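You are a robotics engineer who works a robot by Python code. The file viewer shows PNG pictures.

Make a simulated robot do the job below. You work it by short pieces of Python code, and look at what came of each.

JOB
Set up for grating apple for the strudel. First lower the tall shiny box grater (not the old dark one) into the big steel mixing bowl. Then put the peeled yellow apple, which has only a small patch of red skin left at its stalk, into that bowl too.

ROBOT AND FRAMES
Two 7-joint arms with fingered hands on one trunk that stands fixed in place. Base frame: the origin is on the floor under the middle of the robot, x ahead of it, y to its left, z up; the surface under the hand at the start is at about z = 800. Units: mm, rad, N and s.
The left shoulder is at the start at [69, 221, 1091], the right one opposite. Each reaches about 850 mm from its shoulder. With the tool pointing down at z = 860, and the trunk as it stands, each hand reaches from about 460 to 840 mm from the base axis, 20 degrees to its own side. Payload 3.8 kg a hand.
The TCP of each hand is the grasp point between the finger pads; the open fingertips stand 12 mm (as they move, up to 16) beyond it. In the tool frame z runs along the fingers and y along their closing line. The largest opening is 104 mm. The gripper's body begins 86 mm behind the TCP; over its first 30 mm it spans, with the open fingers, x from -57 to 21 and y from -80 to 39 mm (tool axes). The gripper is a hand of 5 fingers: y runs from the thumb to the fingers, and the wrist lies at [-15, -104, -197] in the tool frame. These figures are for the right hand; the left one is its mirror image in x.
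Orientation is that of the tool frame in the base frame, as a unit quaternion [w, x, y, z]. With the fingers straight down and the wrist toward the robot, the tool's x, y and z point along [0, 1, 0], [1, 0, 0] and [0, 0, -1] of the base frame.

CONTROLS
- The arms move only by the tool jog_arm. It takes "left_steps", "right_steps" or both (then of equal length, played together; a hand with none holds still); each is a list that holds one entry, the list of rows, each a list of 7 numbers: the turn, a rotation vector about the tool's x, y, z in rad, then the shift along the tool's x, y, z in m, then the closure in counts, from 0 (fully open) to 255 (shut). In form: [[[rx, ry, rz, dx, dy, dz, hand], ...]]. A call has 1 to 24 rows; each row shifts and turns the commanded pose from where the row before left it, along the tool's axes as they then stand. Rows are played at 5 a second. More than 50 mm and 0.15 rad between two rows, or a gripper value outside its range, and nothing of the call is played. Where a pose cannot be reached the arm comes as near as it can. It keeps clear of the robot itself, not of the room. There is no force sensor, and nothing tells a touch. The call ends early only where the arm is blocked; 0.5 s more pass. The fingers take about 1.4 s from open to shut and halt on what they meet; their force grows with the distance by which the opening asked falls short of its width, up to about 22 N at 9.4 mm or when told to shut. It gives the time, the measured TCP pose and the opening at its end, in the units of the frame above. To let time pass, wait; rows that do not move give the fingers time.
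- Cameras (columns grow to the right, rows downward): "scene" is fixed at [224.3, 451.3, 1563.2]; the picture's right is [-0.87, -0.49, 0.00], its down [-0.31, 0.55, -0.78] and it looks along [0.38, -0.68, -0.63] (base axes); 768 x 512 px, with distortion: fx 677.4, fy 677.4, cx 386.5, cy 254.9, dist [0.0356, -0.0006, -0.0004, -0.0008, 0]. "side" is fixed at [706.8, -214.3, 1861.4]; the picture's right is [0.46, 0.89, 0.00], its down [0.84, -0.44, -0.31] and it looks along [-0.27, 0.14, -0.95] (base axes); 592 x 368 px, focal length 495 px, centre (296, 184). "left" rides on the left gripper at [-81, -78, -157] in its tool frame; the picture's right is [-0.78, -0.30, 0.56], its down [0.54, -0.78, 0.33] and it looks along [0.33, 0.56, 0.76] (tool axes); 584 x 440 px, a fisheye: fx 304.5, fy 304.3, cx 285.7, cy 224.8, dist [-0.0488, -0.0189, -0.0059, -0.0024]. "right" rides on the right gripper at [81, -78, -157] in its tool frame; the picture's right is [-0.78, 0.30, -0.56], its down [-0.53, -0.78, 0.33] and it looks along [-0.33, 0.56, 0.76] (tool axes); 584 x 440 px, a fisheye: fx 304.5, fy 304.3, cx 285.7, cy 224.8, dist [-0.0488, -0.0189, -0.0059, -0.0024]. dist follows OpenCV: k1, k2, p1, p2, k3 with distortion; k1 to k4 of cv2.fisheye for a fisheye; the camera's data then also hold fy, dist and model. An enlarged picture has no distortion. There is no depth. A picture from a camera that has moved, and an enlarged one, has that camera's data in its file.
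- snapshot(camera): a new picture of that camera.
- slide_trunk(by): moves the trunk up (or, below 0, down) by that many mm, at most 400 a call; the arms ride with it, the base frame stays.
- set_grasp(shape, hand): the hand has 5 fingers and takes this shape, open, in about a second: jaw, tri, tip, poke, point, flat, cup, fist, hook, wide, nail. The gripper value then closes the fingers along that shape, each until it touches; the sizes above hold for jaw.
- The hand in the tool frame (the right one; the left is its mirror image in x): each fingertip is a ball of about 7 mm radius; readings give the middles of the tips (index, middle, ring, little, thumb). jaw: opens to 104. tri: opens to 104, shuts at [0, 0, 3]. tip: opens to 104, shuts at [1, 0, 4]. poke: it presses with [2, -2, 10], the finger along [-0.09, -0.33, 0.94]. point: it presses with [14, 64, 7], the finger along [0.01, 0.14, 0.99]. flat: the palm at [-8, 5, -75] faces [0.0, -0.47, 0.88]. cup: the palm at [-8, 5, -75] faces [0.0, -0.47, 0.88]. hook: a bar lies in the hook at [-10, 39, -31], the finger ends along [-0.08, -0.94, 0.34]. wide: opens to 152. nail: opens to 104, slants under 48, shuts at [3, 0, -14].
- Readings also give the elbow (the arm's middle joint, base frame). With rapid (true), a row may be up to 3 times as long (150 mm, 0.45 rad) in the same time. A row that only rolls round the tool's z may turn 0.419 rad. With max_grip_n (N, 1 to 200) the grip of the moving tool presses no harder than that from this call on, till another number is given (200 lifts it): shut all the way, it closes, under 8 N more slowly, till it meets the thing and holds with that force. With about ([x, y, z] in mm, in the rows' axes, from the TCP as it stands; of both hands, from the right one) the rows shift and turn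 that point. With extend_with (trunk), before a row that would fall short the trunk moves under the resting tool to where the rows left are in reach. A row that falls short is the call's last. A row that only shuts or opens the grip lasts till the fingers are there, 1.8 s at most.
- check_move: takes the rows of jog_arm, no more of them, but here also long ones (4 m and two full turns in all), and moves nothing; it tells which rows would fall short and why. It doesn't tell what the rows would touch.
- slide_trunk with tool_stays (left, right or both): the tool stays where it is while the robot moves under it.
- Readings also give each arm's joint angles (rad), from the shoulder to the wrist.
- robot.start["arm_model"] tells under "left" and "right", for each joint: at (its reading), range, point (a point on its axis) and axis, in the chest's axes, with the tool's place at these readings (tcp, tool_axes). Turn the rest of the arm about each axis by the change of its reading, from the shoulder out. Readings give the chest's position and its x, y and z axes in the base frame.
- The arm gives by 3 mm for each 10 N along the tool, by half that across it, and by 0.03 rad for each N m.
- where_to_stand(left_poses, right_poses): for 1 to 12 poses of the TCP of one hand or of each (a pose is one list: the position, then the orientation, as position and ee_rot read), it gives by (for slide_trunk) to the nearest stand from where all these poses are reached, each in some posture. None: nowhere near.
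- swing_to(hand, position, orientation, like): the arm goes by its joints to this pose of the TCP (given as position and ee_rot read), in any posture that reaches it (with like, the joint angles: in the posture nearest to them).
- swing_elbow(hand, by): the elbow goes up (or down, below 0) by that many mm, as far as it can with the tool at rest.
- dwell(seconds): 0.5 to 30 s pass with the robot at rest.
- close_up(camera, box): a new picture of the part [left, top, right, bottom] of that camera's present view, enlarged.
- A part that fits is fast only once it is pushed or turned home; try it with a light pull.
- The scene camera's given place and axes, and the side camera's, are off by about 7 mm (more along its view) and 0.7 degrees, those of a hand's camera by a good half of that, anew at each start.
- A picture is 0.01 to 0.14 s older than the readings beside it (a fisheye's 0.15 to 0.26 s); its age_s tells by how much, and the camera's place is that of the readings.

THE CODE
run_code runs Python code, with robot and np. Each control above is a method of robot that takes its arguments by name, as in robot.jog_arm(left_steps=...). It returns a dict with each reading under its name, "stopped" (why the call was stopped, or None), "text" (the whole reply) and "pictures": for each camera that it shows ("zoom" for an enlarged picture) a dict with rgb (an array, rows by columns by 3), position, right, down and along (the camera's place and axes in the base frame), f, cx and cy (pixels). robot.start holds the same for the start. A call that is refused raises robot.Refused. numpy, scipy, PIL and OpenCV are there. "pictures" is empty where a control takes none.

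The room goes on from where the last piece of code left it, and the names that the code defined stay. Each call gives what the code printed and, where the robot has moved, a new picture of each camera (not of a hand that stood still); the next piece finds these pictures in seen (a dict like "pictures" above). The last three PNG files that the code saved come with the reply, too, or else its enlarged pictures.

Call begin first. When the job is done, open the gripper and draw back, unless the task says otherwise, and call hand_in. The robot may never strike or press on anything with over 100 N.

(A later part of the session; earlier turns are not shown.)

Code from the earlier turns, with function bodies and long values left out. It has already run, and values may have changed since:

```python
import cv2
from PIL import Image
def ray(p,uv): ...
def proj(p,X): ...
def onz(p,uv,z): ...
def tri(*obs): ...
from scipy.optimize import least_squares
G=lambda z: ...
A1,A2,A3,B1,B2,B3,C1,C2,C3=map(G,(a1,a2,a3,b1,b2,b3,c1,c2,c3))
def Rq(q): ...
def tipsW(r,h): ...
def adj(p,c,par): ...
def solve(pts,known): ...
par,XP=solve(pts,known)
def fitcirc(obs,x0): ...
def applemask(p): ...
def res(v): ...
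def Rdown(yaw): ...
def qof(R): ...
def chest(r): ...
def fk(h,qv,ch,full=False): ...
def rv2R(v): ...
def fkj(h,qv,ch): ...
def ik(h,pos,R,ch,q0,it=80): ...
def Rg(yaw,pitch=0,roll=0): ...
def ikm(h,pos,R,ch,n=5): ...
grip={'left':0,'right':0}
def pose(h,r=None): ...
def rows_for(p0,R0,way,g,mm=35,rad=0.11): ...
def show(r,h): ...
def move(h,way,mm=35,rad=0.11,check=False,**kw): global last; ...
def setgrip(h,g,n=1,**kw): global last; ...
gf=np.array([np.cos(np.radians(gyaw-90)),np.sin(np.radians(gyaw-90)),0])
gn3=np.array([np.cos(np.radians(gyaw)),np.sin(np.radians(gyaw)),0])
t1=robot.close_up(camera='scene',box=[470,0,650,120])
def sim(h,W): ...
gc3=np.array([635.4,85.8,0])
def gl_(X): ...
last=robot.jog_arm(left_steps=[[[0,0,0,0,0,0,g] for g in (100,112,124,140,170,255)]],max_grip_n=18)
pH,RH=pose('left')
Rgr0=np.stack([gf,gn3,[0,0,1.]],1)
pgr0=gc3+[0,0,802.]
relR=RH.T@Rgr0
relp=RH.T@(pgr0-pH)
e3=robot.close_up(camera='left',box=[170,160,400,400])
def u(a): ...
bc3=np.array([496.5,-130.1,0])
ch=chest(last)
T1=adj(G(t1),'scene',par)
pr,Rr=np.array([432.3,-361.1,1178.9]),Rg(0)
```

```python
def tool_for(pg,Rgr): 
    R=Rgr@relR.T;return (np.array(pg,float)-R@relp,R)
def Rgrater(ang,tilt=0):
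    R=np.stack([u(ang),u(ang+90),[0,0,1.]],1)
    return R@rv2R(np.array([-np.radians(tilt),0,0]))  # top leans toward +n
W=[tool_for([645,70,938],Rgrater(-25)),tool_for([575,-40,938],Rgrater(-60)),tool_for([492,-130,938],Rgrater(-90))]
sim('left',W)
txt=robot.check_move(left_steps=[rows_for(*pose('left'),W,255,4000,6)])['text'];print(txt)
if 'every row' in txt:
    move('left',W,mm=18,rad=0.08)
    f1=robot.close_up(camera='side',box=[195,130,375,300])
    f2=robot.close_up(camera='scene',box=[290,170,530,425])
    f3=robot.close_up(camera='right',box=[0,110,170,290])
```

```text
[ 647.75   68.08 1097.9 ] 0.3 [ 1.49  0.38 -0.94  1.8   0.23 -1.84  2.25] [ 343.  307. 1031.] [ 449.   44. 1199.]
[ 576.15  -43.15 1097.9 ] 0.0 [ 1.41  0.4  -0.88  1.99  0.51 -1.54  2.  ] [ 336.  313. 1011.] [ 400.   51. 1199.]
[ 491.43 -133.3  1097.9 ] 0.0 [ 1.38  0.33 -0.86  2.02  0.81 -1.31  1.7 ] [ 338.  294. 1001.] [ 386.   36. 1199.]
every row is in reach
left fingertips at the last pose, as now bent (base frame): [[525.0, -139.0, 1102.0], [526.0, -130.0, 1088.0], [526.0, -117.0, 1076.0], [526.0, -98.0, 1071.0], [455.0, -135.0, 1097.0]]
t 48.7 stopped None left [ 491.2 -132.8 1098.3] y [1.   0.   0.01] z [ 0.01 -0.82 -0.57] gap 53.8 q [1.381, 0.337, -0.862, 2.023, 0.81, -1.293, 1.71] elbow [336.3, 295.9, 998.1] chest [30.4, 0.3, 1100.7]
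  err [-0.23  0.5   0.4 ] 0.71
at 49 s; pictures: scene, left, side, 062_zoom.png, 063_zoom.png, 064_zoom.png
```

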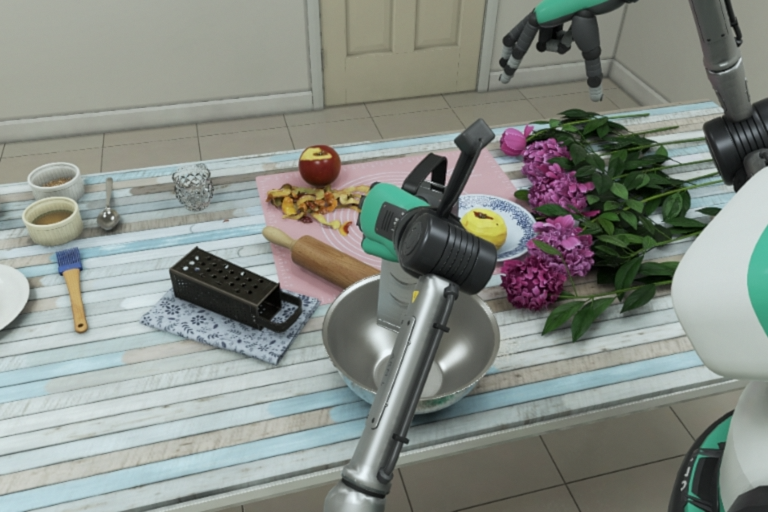

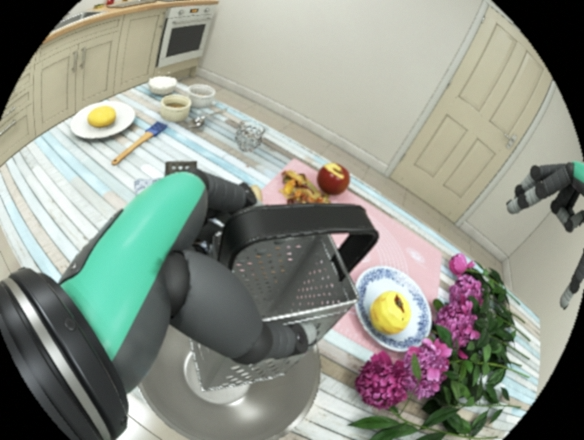

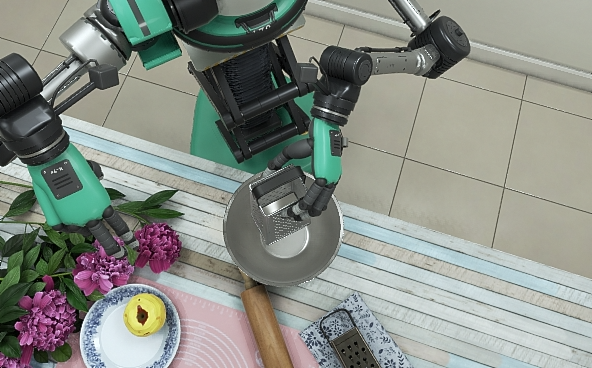

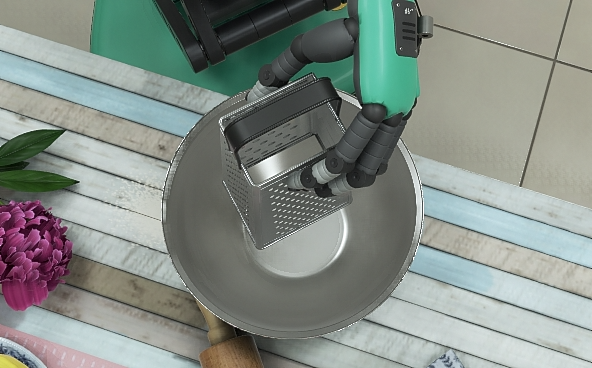

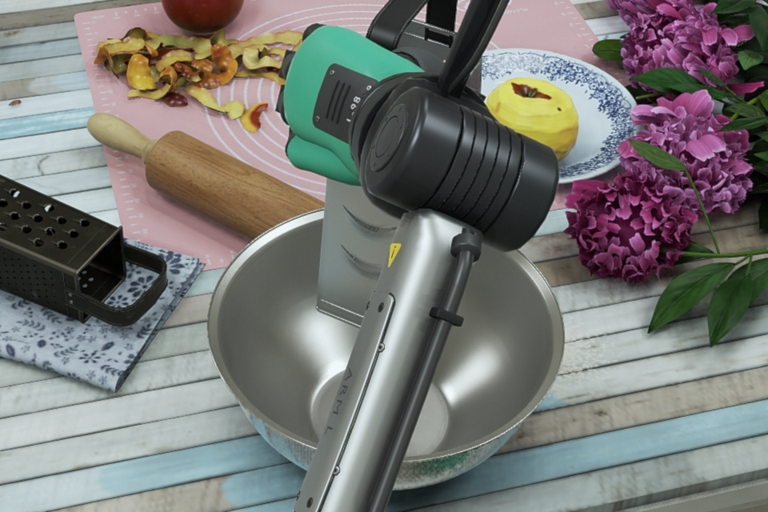

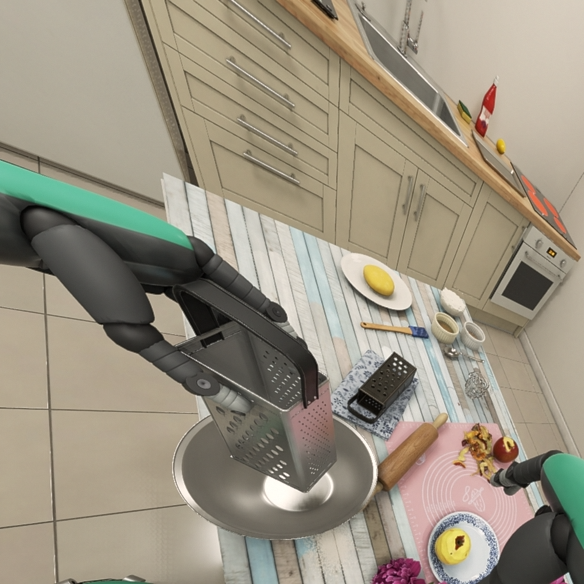

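```python
def grater_pts(pg,R):
    b=[(46,34.5,2),(46,-34.5,2),(-46,-34.5,2),(-46,34.5,2)];t=[(38.3,28.2,178),(38.3,-28.2,178),(-38.3,-28.2,178),(-38.3,28.2,178)]
    return np.array(b+t)@R.T+pg
def grater_now():
    p,R=pose('left');return p+R@relp,R@relR
def overlay(z,c,name,gp=None,extra=None,scale=1):
    p=adj(G(z),c,par);im=np.ascontiguousarray(p['rgb'].copy())
    if scale!=1: im=cv2.resize(im,None,fx=scale,fy=scale,interpolation=cv2.INTER_CUBIC)
    I=lambda uv:tuple(int(round(v*scale)) for v in uv)
    for r_,z_ in ((118.9,902.2),(48.4,806)):
        for uv in proj(p,[bc3+r_*u(a)+[0,0,z_] for a in range(0,360,10)]): cv2.circle(im,I(uv),1,(0,255,0),-1)
    if gp is not None:
        for uv in proj(p,grater_pts(*gp)): cv2.circle(im,I(uv),2,(255,0,0),-1)
    if extra is not None:
        for uv in proj(p,extra): cv2.circle(im,I(uv),1,(0,0,255),-1)
    Image.fromarray(im).save(name)
move('left',[tool_for([491.5,-130,836],Rgrater(-90,2))],mm=12)
print(grater_now())
f1=robot.close_up(camera='side',box=[215,160,355,295])
f2=robot.close_up(camera='right',box=[15,135,150,280])
f3=robot.close_up(camera='left',box=[150,180,400,430])
overlay(f1,'side','o1.png',grater_now(),scale=2);overlay(f2,'right','o2.png',grater_now(),scale=1.5);overlay(f3,'left','o3.png',grater_now(),scale=1.5)
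```

```text
t 53.9 stopped None left [ 495.5 -132.4  996.2] y [ 1.    0.   -0.03] z [-0.01 -0.81 -0.59] gap 53.8 q [1.185, 0.41, -0.963, 2.054, 0.675, -1.148, 1.703] elbow [306.9, 316.3, 949.3] chest [30.6, 0.1, 1100.1]
  err [-1.01  0.9   0.38] 0.54
(array([ 490.75, -127.61,  836.41]), array([[ 0.  ,  1.  ,  0.03],
       [-1.  ,  0.  , -0.01],
       [-0.01, -0.03,  1.  ]]))
at 54 s; pictures: scene, left, side, o1.png, o2.png, o3.png
```

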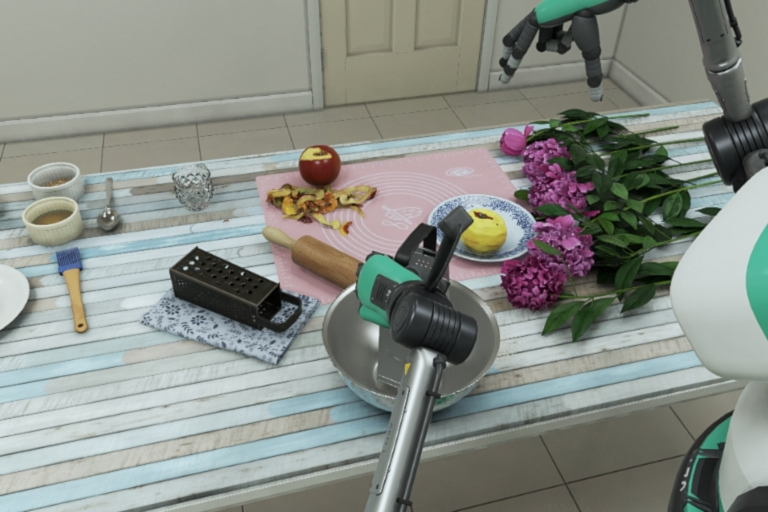

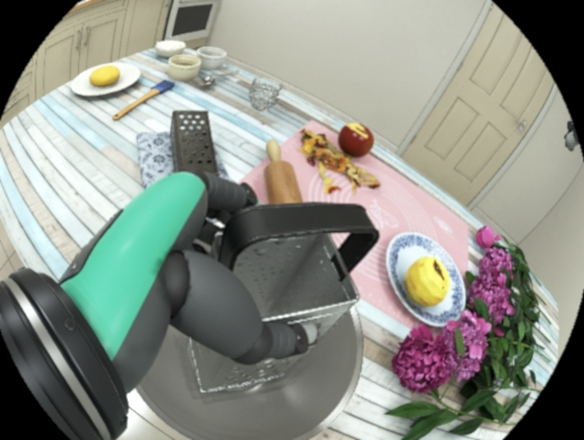

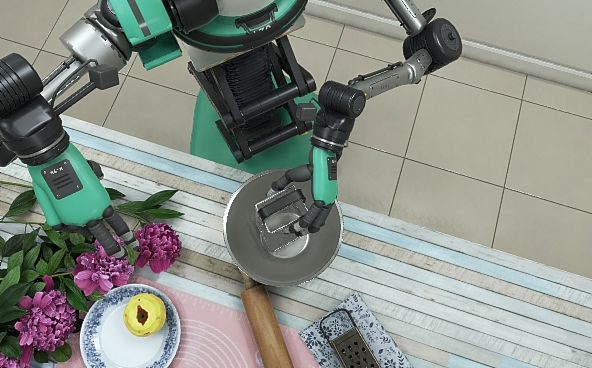

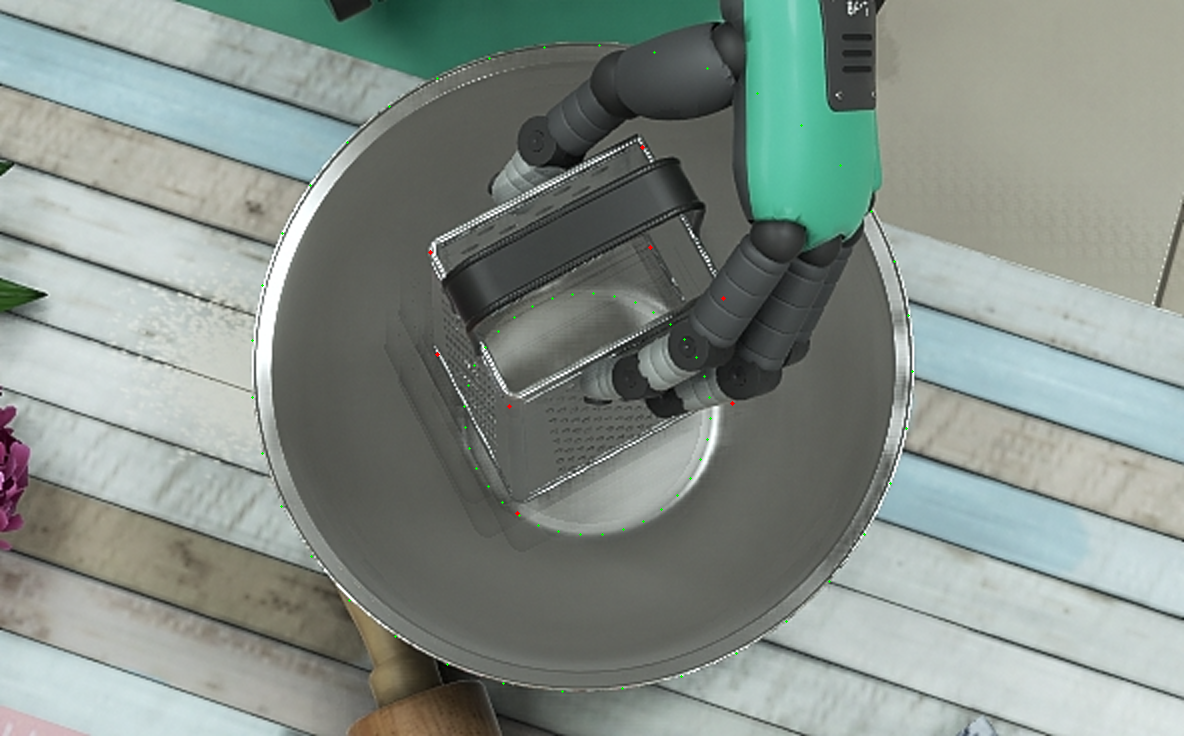

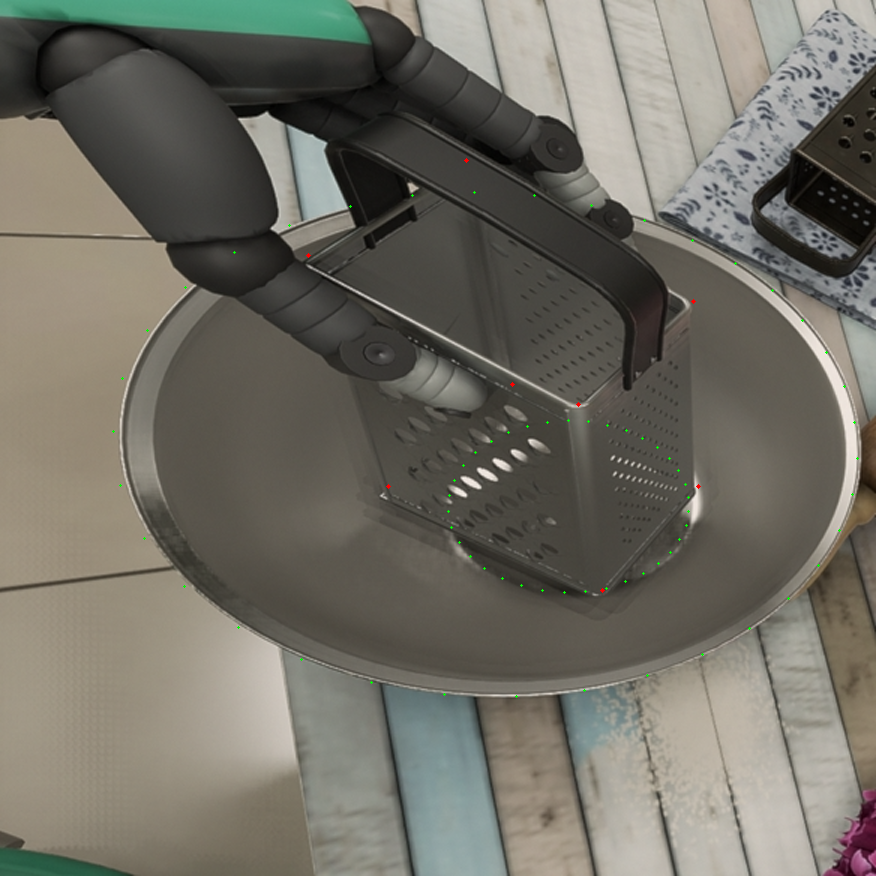

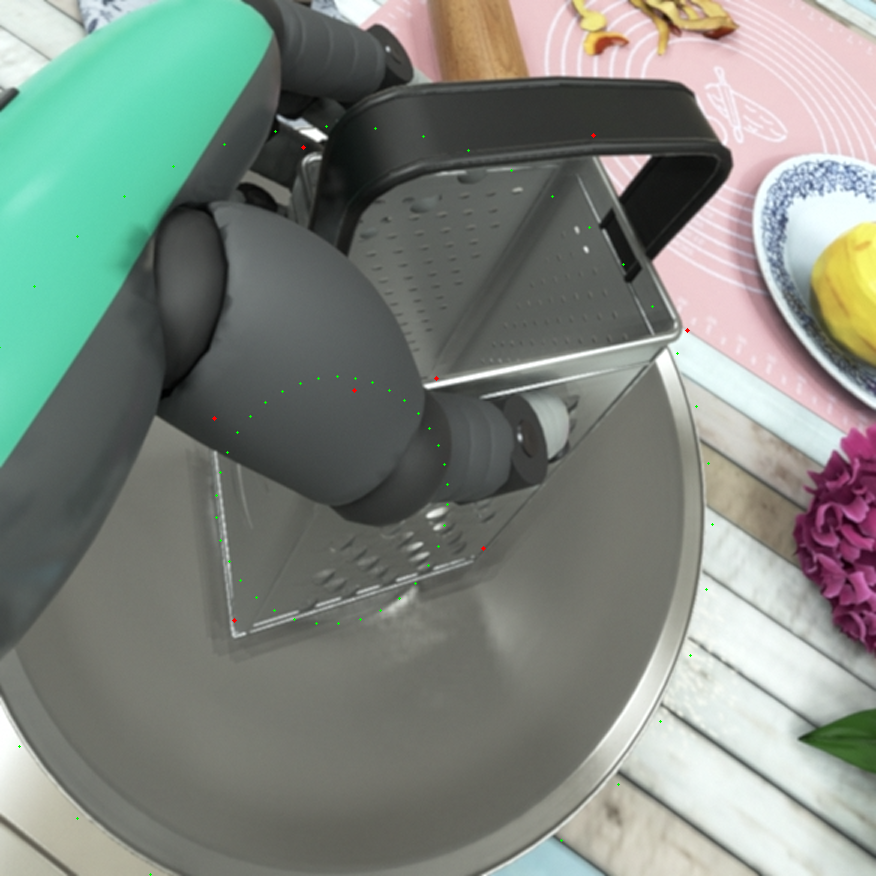

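```python
F1,F2=adj(G(f1),'side',par),adj(G(f2),'right',par)
obs=[(F1,0,(519/2,501/2)),(F1,4,(510/2,399/2)),(F1,5,(430/2,245/2)),(F1,6,(641/2,136/2)),
(F2,0,(696/1.5,490/1.5)),(F2,1,(598/1.5,596/1.5)),(F2,2,(381/1.5,495/1.5)),(F2,5,(578/1.5,408/1.5)),(F2,4,(692/1.5,304/1.5)),(F2,6,(306/1.5,263/1.5))]
def fitgr(obs,pg,R):
    def res(v):
        P=grater_pts(pg+v[:3],rv2R(v[3:])@R);r=[]
        for p,i,uv in obs:
            o,d=ray(p,uv);r+=list(np.cross(d,P[i]-o))
        return r
    s=least_squares(res,np.zeros(6));return pg+s.x[:3],rv2R(s.x[3:])@R,np.std(s.fun)
pg,Rgr,e=fitgr(obs,*grater_now());print(pg,Rgr,e)
p,R=pose('left');relp=R.T@(pg-p);relR=R.T@Rgr
move('left',[tool_for([490.5,-130.3,817],Rgrater(-90,3.3))],mm=6)
print(grater_now())
def looks():
    global f1,f2,f3
    f1=robot.close_up(camera='side',box=[215,160,355,295])
    f2=robot.close_up(camera='right',box=[35,160,130,265])
    f3=robot.close_up(camera='left',box=[170,160,400,400])
    overlay(f1,'side','o1.png',grater_now(),scale=1.5);overlay(f2,'right','o2.png',grater_now(),scale=1.5);overlay(f3,'left','o3.png',grater_now(),scale=1)
looks();ref3=G(f3)['rgb'].copy();ref1=G(f1)['rgb'].copy()
```

```text
[ 486.86 -127.31  836.21] [[ 0.02  1.    0.04]
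 [-1.    0.02 -0.01]
 [-0.01 -0.04  1.  ]] 0.6840477678795297
t 57.4 stopped None left [ 502.5 -133.9  977.2] y [ 1.   -0.01 -0.05] z [-0.04 -0.82 -0.58] gap 53.5 q [1.164, 0.424, -0.986, 2.016, 0.691, -1.077, 1.677] elbow [305.0, 320.4, 947.4] chest [30.4, -1.7, 1099.3]
  err [1.02 0.11 0.32] 0.12
(array([ 491.53, -130.51,  817.31]), array([[ 0.  ,  1.  ,  0.06],
       [-1.  ,  0.  ,  0.  ],
       [ 0.  , -0.06,  1.  ]]))
at 58 s; pictures: scene, left, side, o1.png, o2.png, o3.png
```

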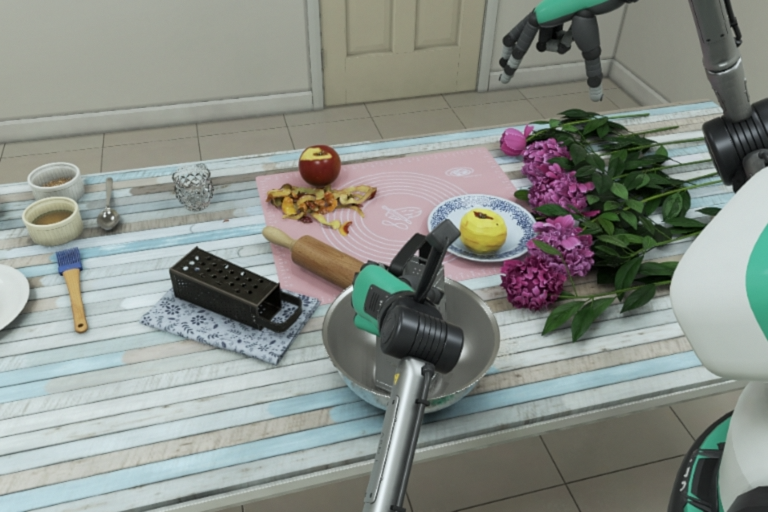

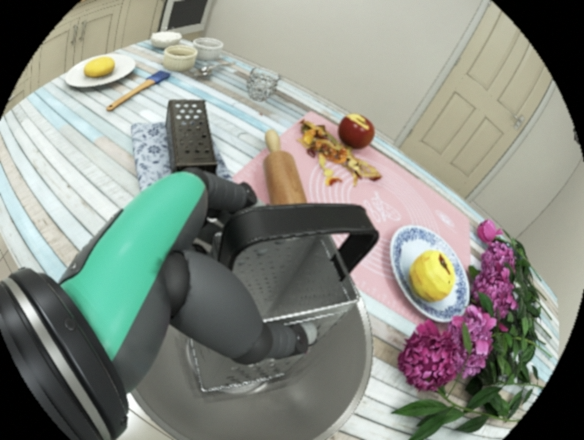

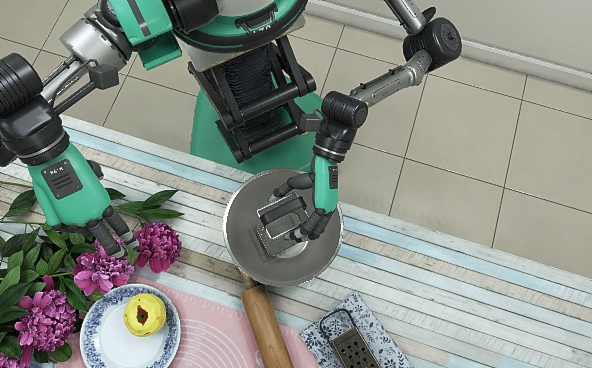

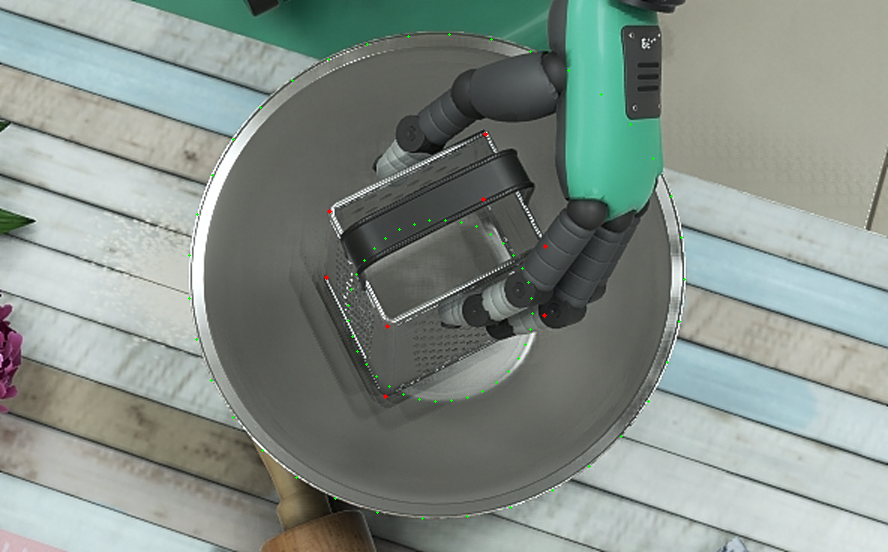

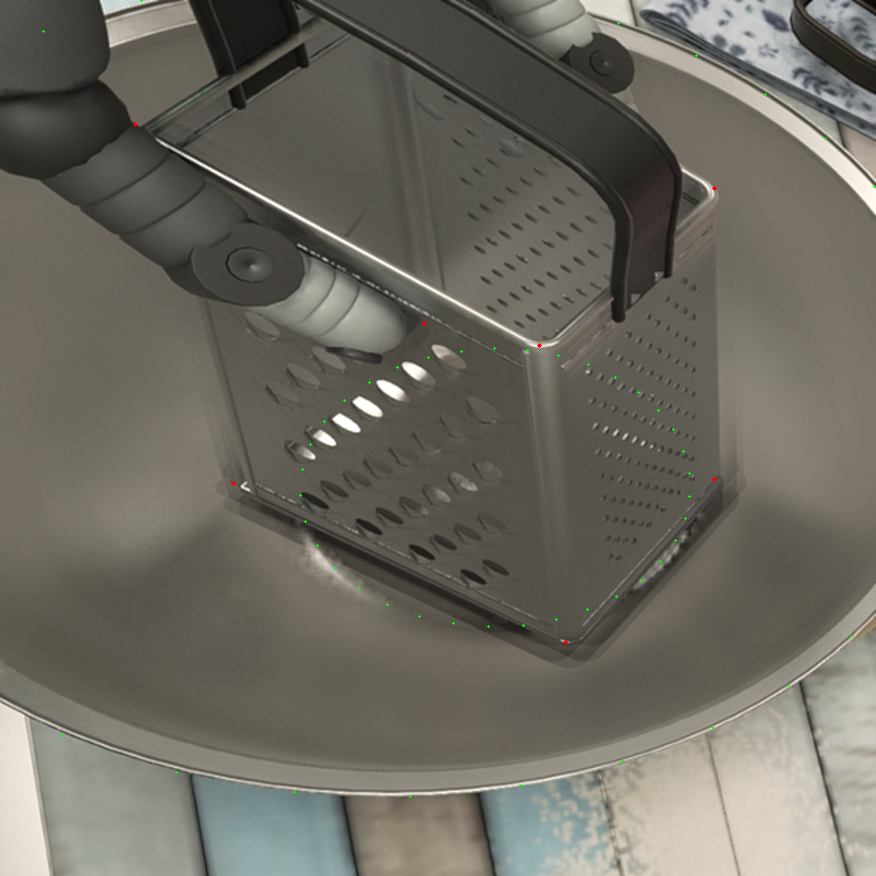

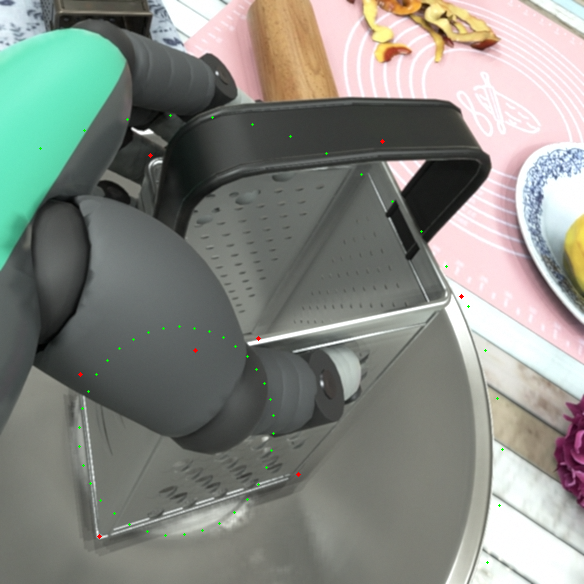

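```python
def shift(a,b,box,m=14):
    x0,y0,x1,y1=box;A=cv2.cvtColor(a,cv2.COLOR_RGB2GRAY);B=cv2.cvtColor(b,cv2.COLOR_RGB2GRAY)
    r=cv2.matchTemplate(B[y0-m:y1+m,x0-m:x1+m],A[y0:y1,x0:x1],cv2.TM_CCOEFF_NORMED)
    r=cv2.resize(r,None,fx=4,fy=4,interpolation=cv2.INTER_CUBIC);_,mx,_,loc=cv2.minMaxLoc(r)
    return np.array([(loc[0]+.5)/4-.5-m,(loc[1]+.5)/4-.5-m]),round(mx,2)
def nudge(h,d):
    global last
    p,R=pose(h);row=[0,0,0]+list(map(float,R.T@np.array(d)/1000))+[grip[h]]
    last=robot.jog_arm(**{h+'_steps':[[row]]});return last
z0=last['left_position'][2]
for k in range(1,6):
    nudge('left',[0,0,-2])
    im=G(robot.close_up(camera='left',box=[170,160,400,400]))['rgb']
    s1=shift(ref3,im,(330,240,450,330));s2=shift(ref3,im,(90,490,190,545))
    print(k,last['left_position'],'lag',round(last['left_position'][2]-(z0-2*k),2),last['left_finger_gap'],s1,s2,last['stopped'])
    if np.linalg.norm(s1[0])>2.5 or np.linalg.norm(s2[0])>2.5 or last['left_position'][2]-(z0-2*k)>2: break
looks()
```

```text
1 [501.8, -133.5, 976.2] lag 1.0 53.5 (array([ 0.12, -0.12]), 1.0) (array([-0.12, -0.12]), 0.99) None
2 [501.4, -132.9, 974.6] lag 1.4 53.5 (array([ 0.38, -1.12]), 0.99) (array([ 0.88, -0.12]), 0.99) None
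3 [502.3, -134.5, 973.3] lag 2.1 53.6 (array([ 1.38, -2.62]), 0.99) (array([1.38, 1.12]), 0.98) None
at 62 s; pictures: scene, side, o1.png, o2.png, o3.png
```

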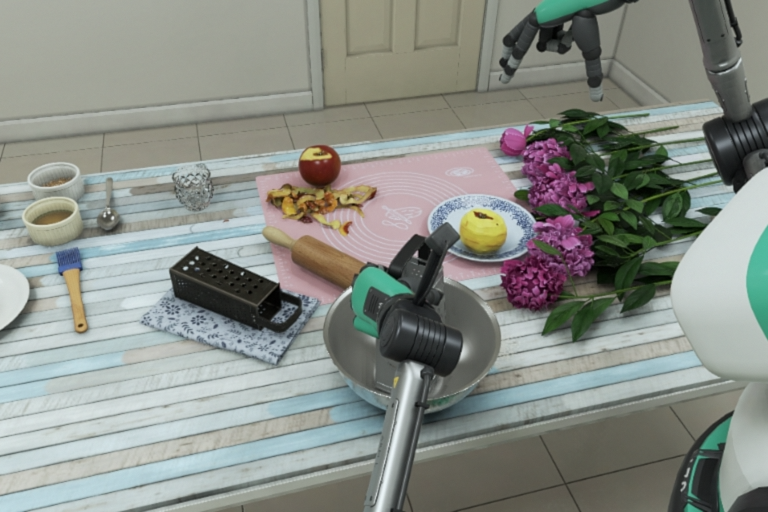

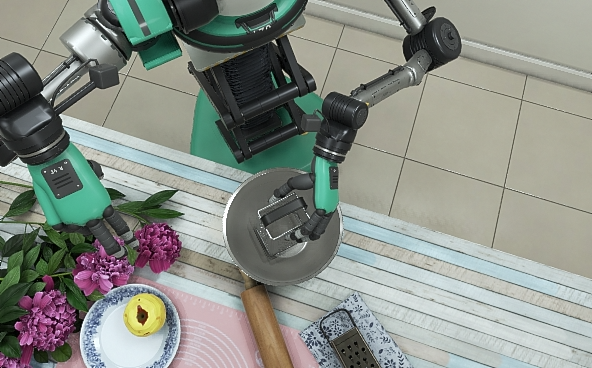

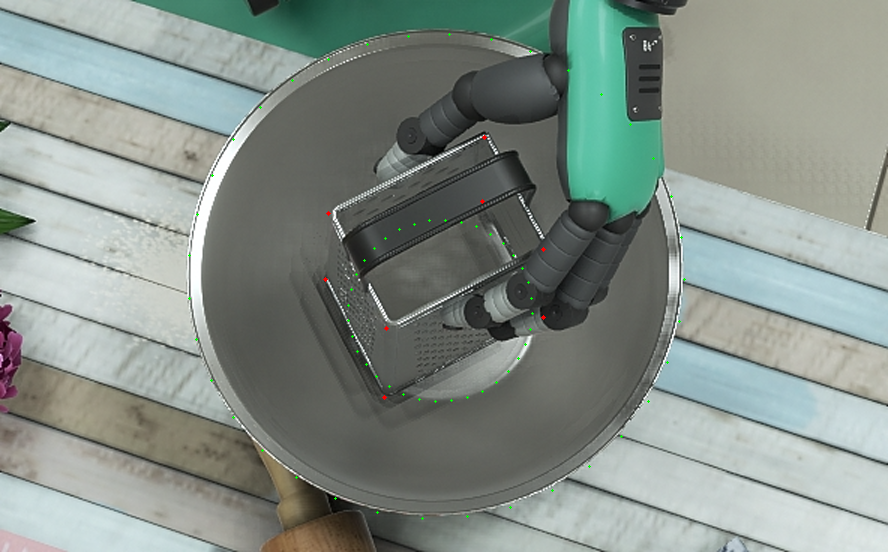

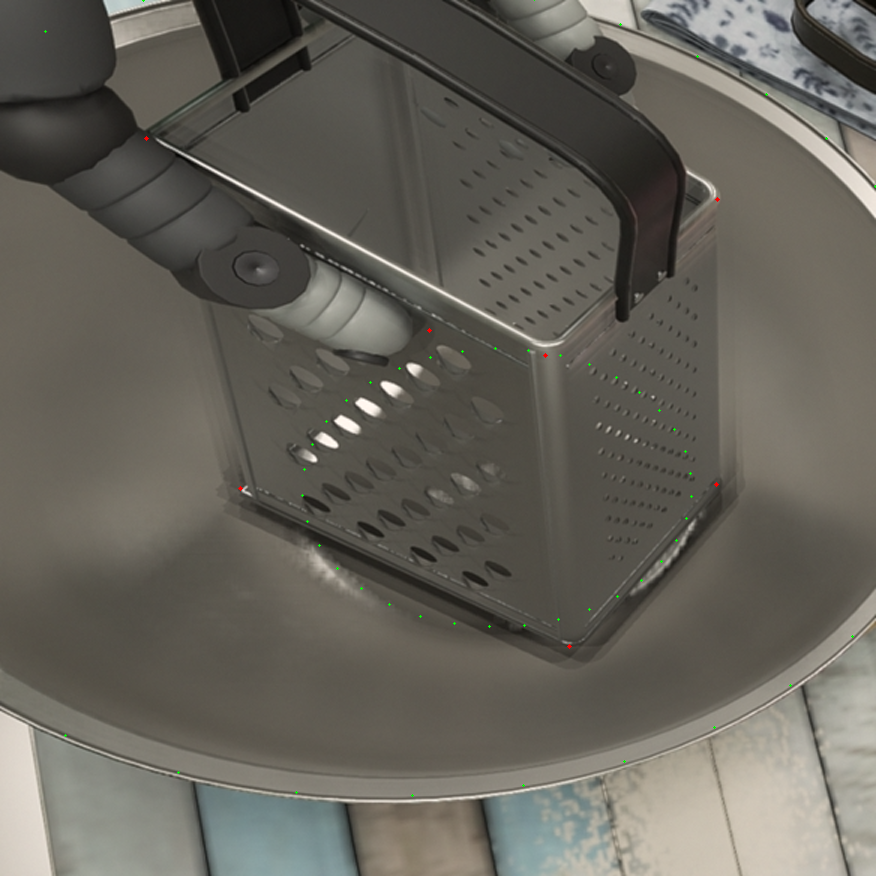

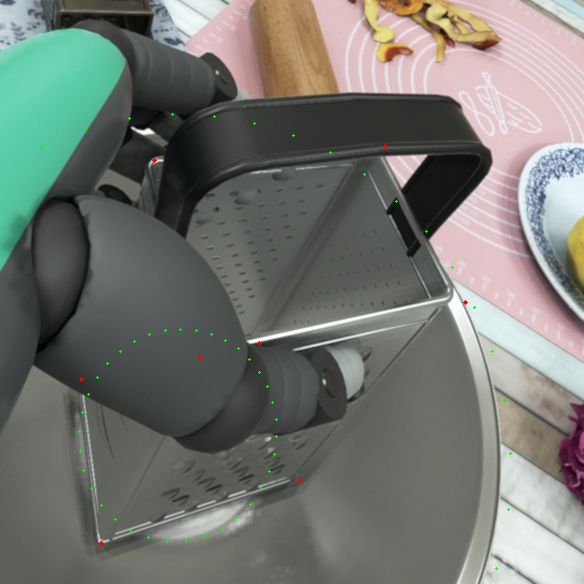

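```python
nudge('left',[0,0,1])
last=robot.jog_arm(left_steps=[[[0,0,0,0,0,0,g] for g in (140,130,122,114,106,98,90,90,90)]]);grip['left']=90
show(last,'left');print(last['left_fingertips'])
looks()
```

```text
t 67.3 stopped None left [ 501.4 -133.2  971.9] y [ 1.   -0.02 -0.05] z [-0.04 -0.82 -0.58] gap 67.9 q [1.154, 0.426, -0.99, 2.016, 0.682, -1.07, 1.676] elbow [304.9, 319.1, 942.1] chest [30.1, -1.7, 1099.3]
[[-6.3, 41.4, 4.0], [10.3, 40.0, 4.1], [27.4, 40.3, -0.2], [43.8, 41.4, -13.2], [0.3, -41.8, 3.1]]
at 68 s; pictures: scene, left, side, o1.png, o2.png, o3.png
```

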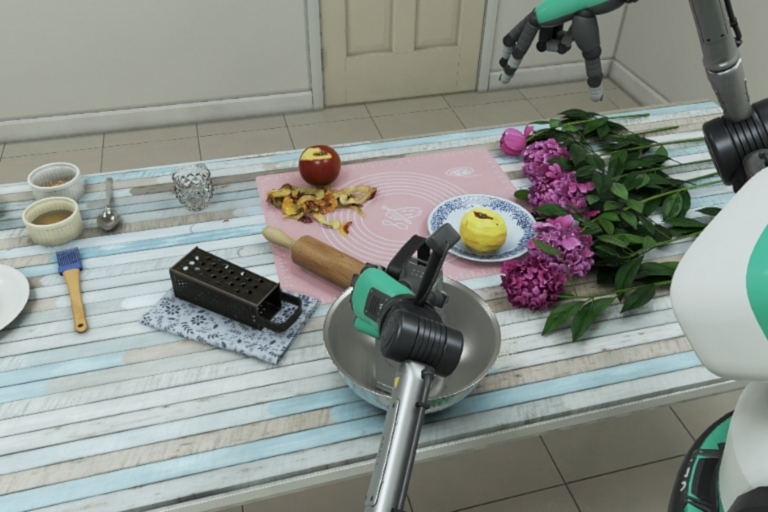

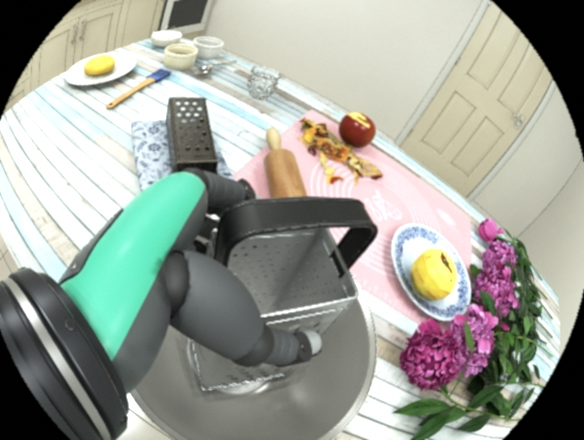

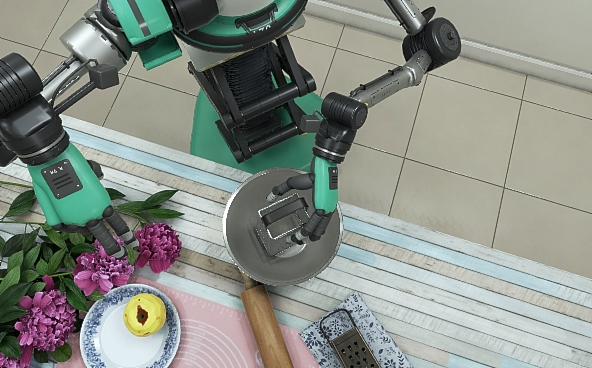

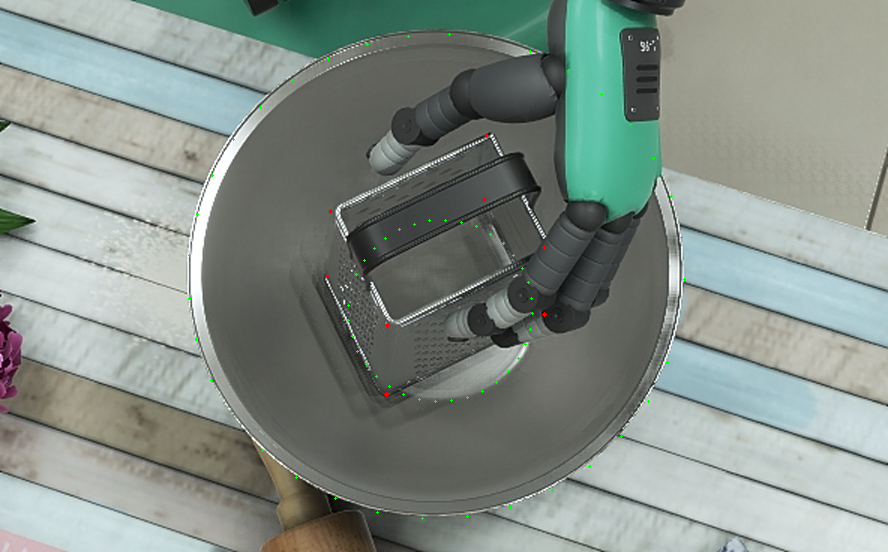

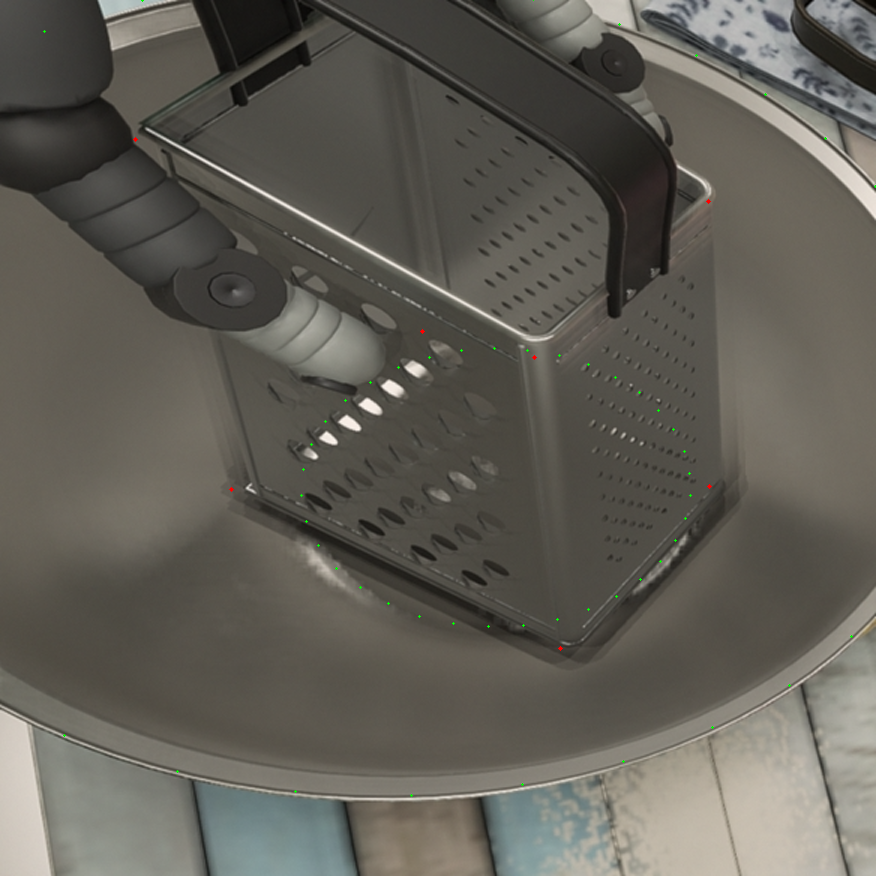

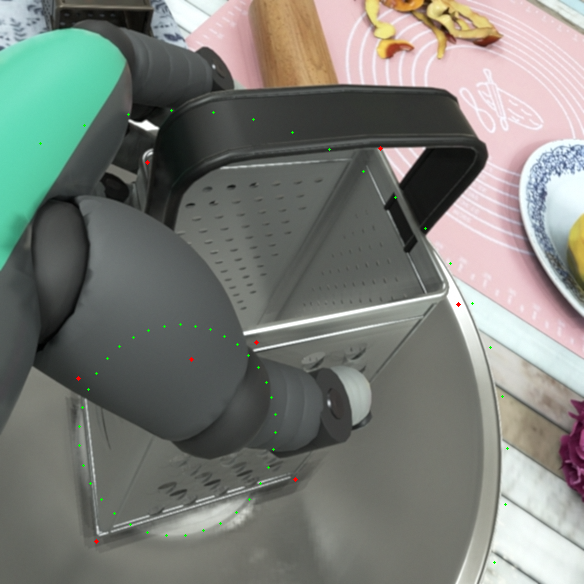

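```python
last=robot.jog_arm(left_steps=[[[0,0,0,0,0,0,g] for g in (60,30,0,0)]]);grip['left']=0
p,R=pose('left')
move('left',[(p-40*R[:,2],R),(p-130*R[:,2],R)],mm=12)
f1=robot.close_up(camera='side',box=[215,160,355,295])
f2=robot.close_up(camera='right',box=[15,135,150,280])
f3=robot.close_up(camera='left',box=[170,200,420,440])
```

```text
t 74.6 stopped None left [ 505.6  -27.7 1047.5] y [ 1.   -0.01 -0.05] z [-0.04 -0.82 -0.58] gap 101.8 q [1.213, 0.698, -0.756, 2.129, 1.063, -1.127, 1.529] elbow [282.2, 393.2, 983.2] chest [30.7, -1.1, 1099.1]
  err [-1.03 -0.64  0.71] 0.09
at 75 s; pictures: scene, left, side, 094_zoom.png, 095_zoom.png, 096_zoom.png
```

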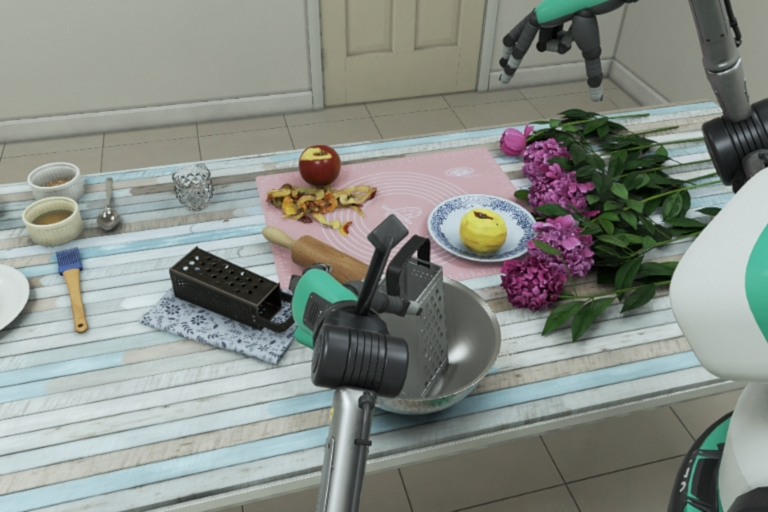

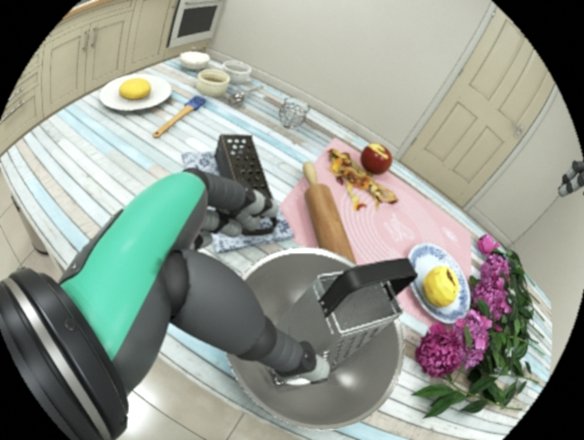

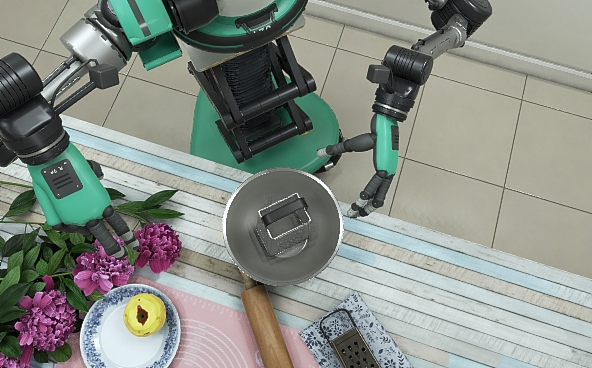

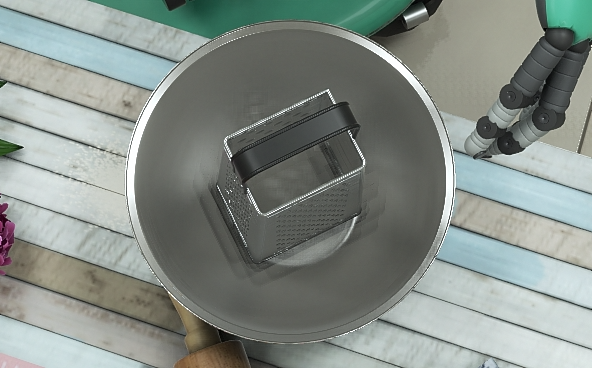

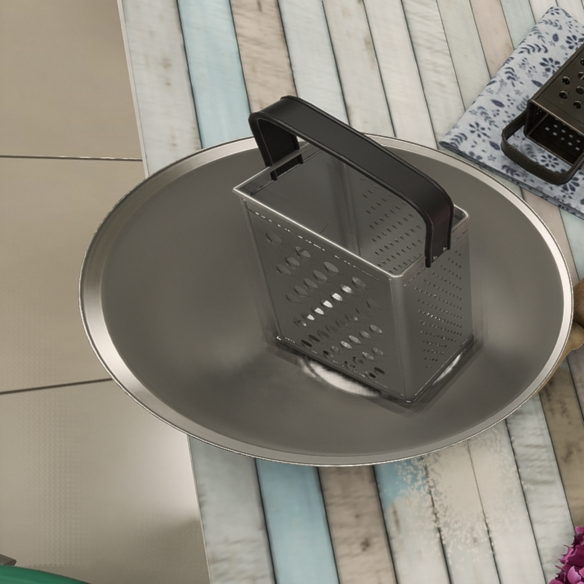

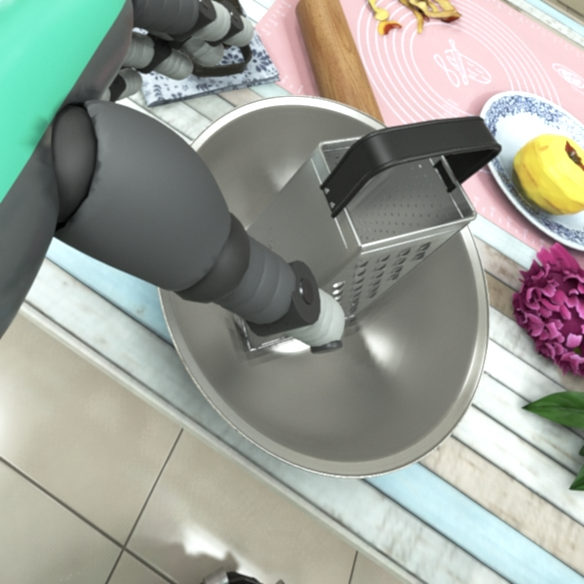

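```python
F1,F2,F3=adj(G(f1),'side',par),adj(G(f2),'right',par),adj(G(f3),'left',par)
obs=[(F1,0,(255,264)),(F1,3,(361,212)),(F1,4,(264,217)),(F1,5,(223,139)),(F1,6,(329,89)),(F1,7,(366,166)),
(F2,0,(474,338)),(F2,1,(408,404)),(F2,2,(271,337)),(F2,5,(397,277)),(F2,4,(470,214)),(F2,6,(232,190))]
pgB,RgB,e=fitgr(obs,*grater_now());print(pgB,RgB,e,'tilt',np.degrees(np.arccos(RgB[2,2])))
print(grater_pts(pgB,RgB))
rim=fitcirc([('side',G(f1),[(125,186),(456,184),(291,20),(291,343)]),('right',G(f2),[(79,290),(573,290),(340,466),(185,159),(480,176)])],[496,-130,900,118]);print(rim)
move('left',[((560,80,1050),Rg(-10,-55)),((620,140,965),Rg(-20,-65))])
ap=np.array([521.6,-446.4,851.1])
W=[((490,-420,1100),Rg(45)),(ap+[0,0,130],Rg(85))]
sim('right',W+[(ap+[0,0,4],Rg(85))])
txt=robot.check_move(right_steps=[rows_for(*pose('right'),W,0,4000,6)])['text'];print(txt)
if 'every row' in txt: move('right',W)
```

```text
[ 490.97 -131.96  814.32] [[-0.01  1.    0.07]
 [-1.   -0.01  0.02]
 [ 0.02 -0.07  1.  ]] 0.8245166668282388 tilt 3.986953369781784
[[ 525.17 -178.23  815.07]
 [ 456.32 -177.58  819.61]
 [ 457.04  -85.61  817.56]
 [ 525.89  -86.25  813.01]
 [ 530.56 -166.65  990.88]
 [ 474.29 -166.12  994.6 ]
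 [ 474.89  -89.54  992.89]
 [ 531.17  -90.07  989.18]]
(array([ 494.87, -130.48,  898.63,  119.07]), array([-0.43,  1.33,  1.77, -1.01, -0.94,  2.76, -1.31, -0.45, -1.72]))
t 79.1 stopped None left [621.2 139.  965.6] y [ 0.94 -0.34  0.  ] z [-0.31 -0.85 -0.42] gap 101.8 q [1.077, 0.658, -0.508, 1.265, 1.895, -1.204, 0.227] elbow [266.8, 389.1, 955.7] chest [30.1, -0.5, 1099.2]
  err [ 1.2 -1.   0.6] 0.13
[ 490. -420. 1100.] 0.0 [ 1.38  1.2  -0.38  1.47  1.69 -1.82 -0.51] [ 187. -490. 1072.] [ 427. -504. 1297.]
[ 521.6 -446.4  981.1] 0.2 [ 1.44  1.02 -0.63  1.01  1.75 -1.98 -1.4 ] [ 234. -462. 1058.] [ 527. -552. 1178.]
[ 521.6 -446.4  855.1] 0.3 [ 1.14  1.06 -0.64  1.05  1.79 -1.74 -1.55] [ 211. -467. 1016.] [ 527. -552. 1052.]
every row is in reach
right fingertips at the last pose, as now bent (base frame): [[516.0, -388.0, 978.0], [535.0, -388.0, 977.0], [545.0, -455.0, 1036.0], [556.0, -458.0, 1043.0], [515.0, -505.0, 980.0]]
t 82.9 stopped None right [ 521.2 -445.4  980.2] y [0.08 1.   0.  ] z [ 0.  0. -1.] gap 97.3 q [1.428, 1.026, -0.623, 1.019, 1.752, -1.977, -1.4] elbow [233.6, -460.0, 1055.9] chest [30.0, -0.2, 1099.1]
  err [-0.4  1.  -0.9] 0.32
at 83 s; pictures: scene, right, left, side
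```

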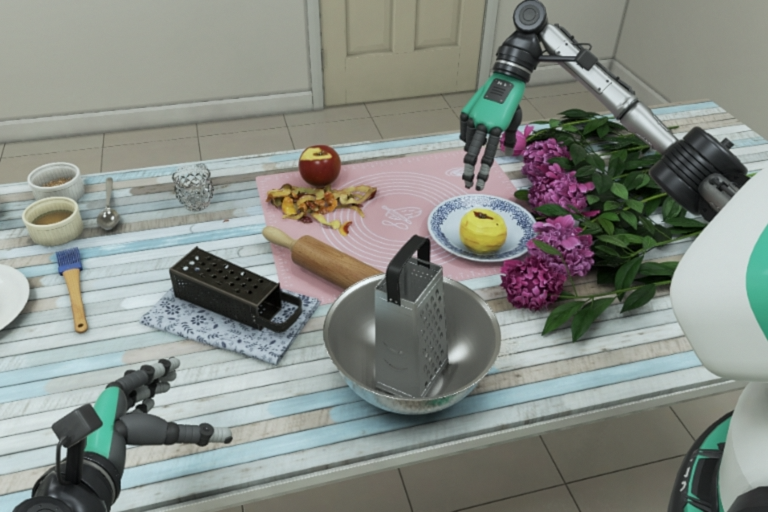

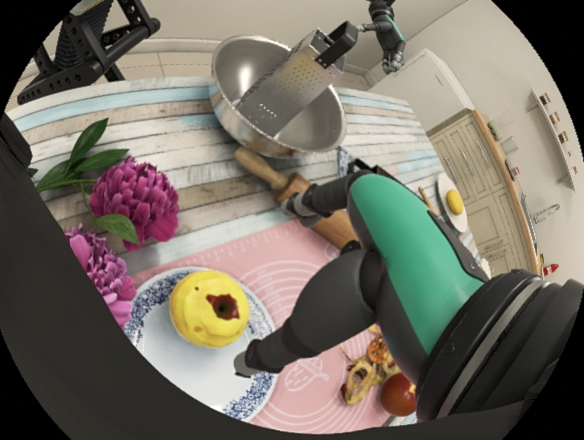

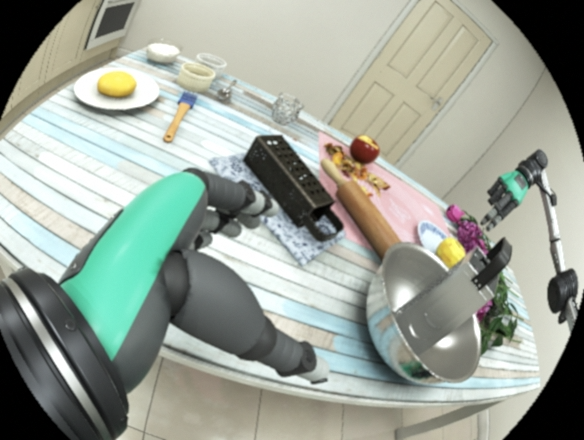

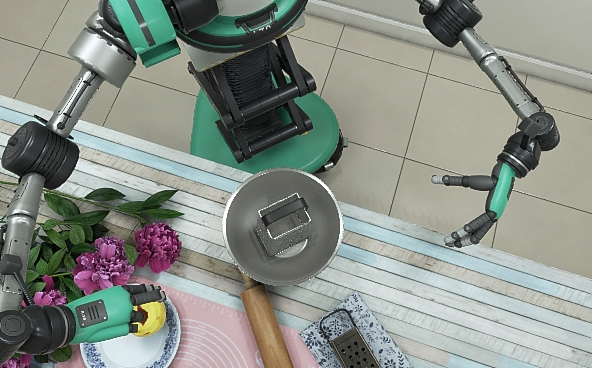

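```python
h1=robot.close_up(camera='right',box=[150,250,275,370])
h2=robot.close_up(camera='right',box=[195,10,375,175])
h3=robot.close_up(camera='left',box=[355,220,525,395])
h4=robot.close_up(camera='scene',box=[440,190,530,270])
Image.fromarray(G(h1)['rgb']).save('p1.png');overlay(h2,'right','p2.png',(pgB,RgB),scale=1.5);overlay(h3,'left','p3.png',(pgB,RgB),scale=1.5)
views=[adj(A1,'scene',par),adj(A2,'right',par),adj(C1,'side',par),adj(G(h1),'right',par),adj(G(h4),'scene',par)]
hulls=[applemask(v) for v in views]
for v,hl in zip(views,hulls):
    rr=[];
    for uv in hl:
        o,d=ray(v,uv);w=ap-o;rr.append(d*(w@d)-w)
    rr=np.array(rr);print(np.linalg.norm(rr,axis=1).min().round(1),np.linalg.norm(rr,axis=1).max().round(1),rr.min(0),rr.max(0))
```

```text
37.0 42.3 [-40.97 -23.53 -30.74] [39.1  25.86 30.18]
39.1 42.6 [-40.2  -36.77 -14.97] [39.25 38.79 21.21]
38.8 42.2 [-40.84 -38.18  -9.81] [38.8  38.47 12.72]
34.3 46.0 [-41.57 -45.68 -10.29] [37.54 32.56 17.74]
37.1 42.5 [-41.14 -23.83 -31.2 ] [39.17 25.8  30.25]
at 85 s; pictures: p1.png, p2.png, p3.png
```

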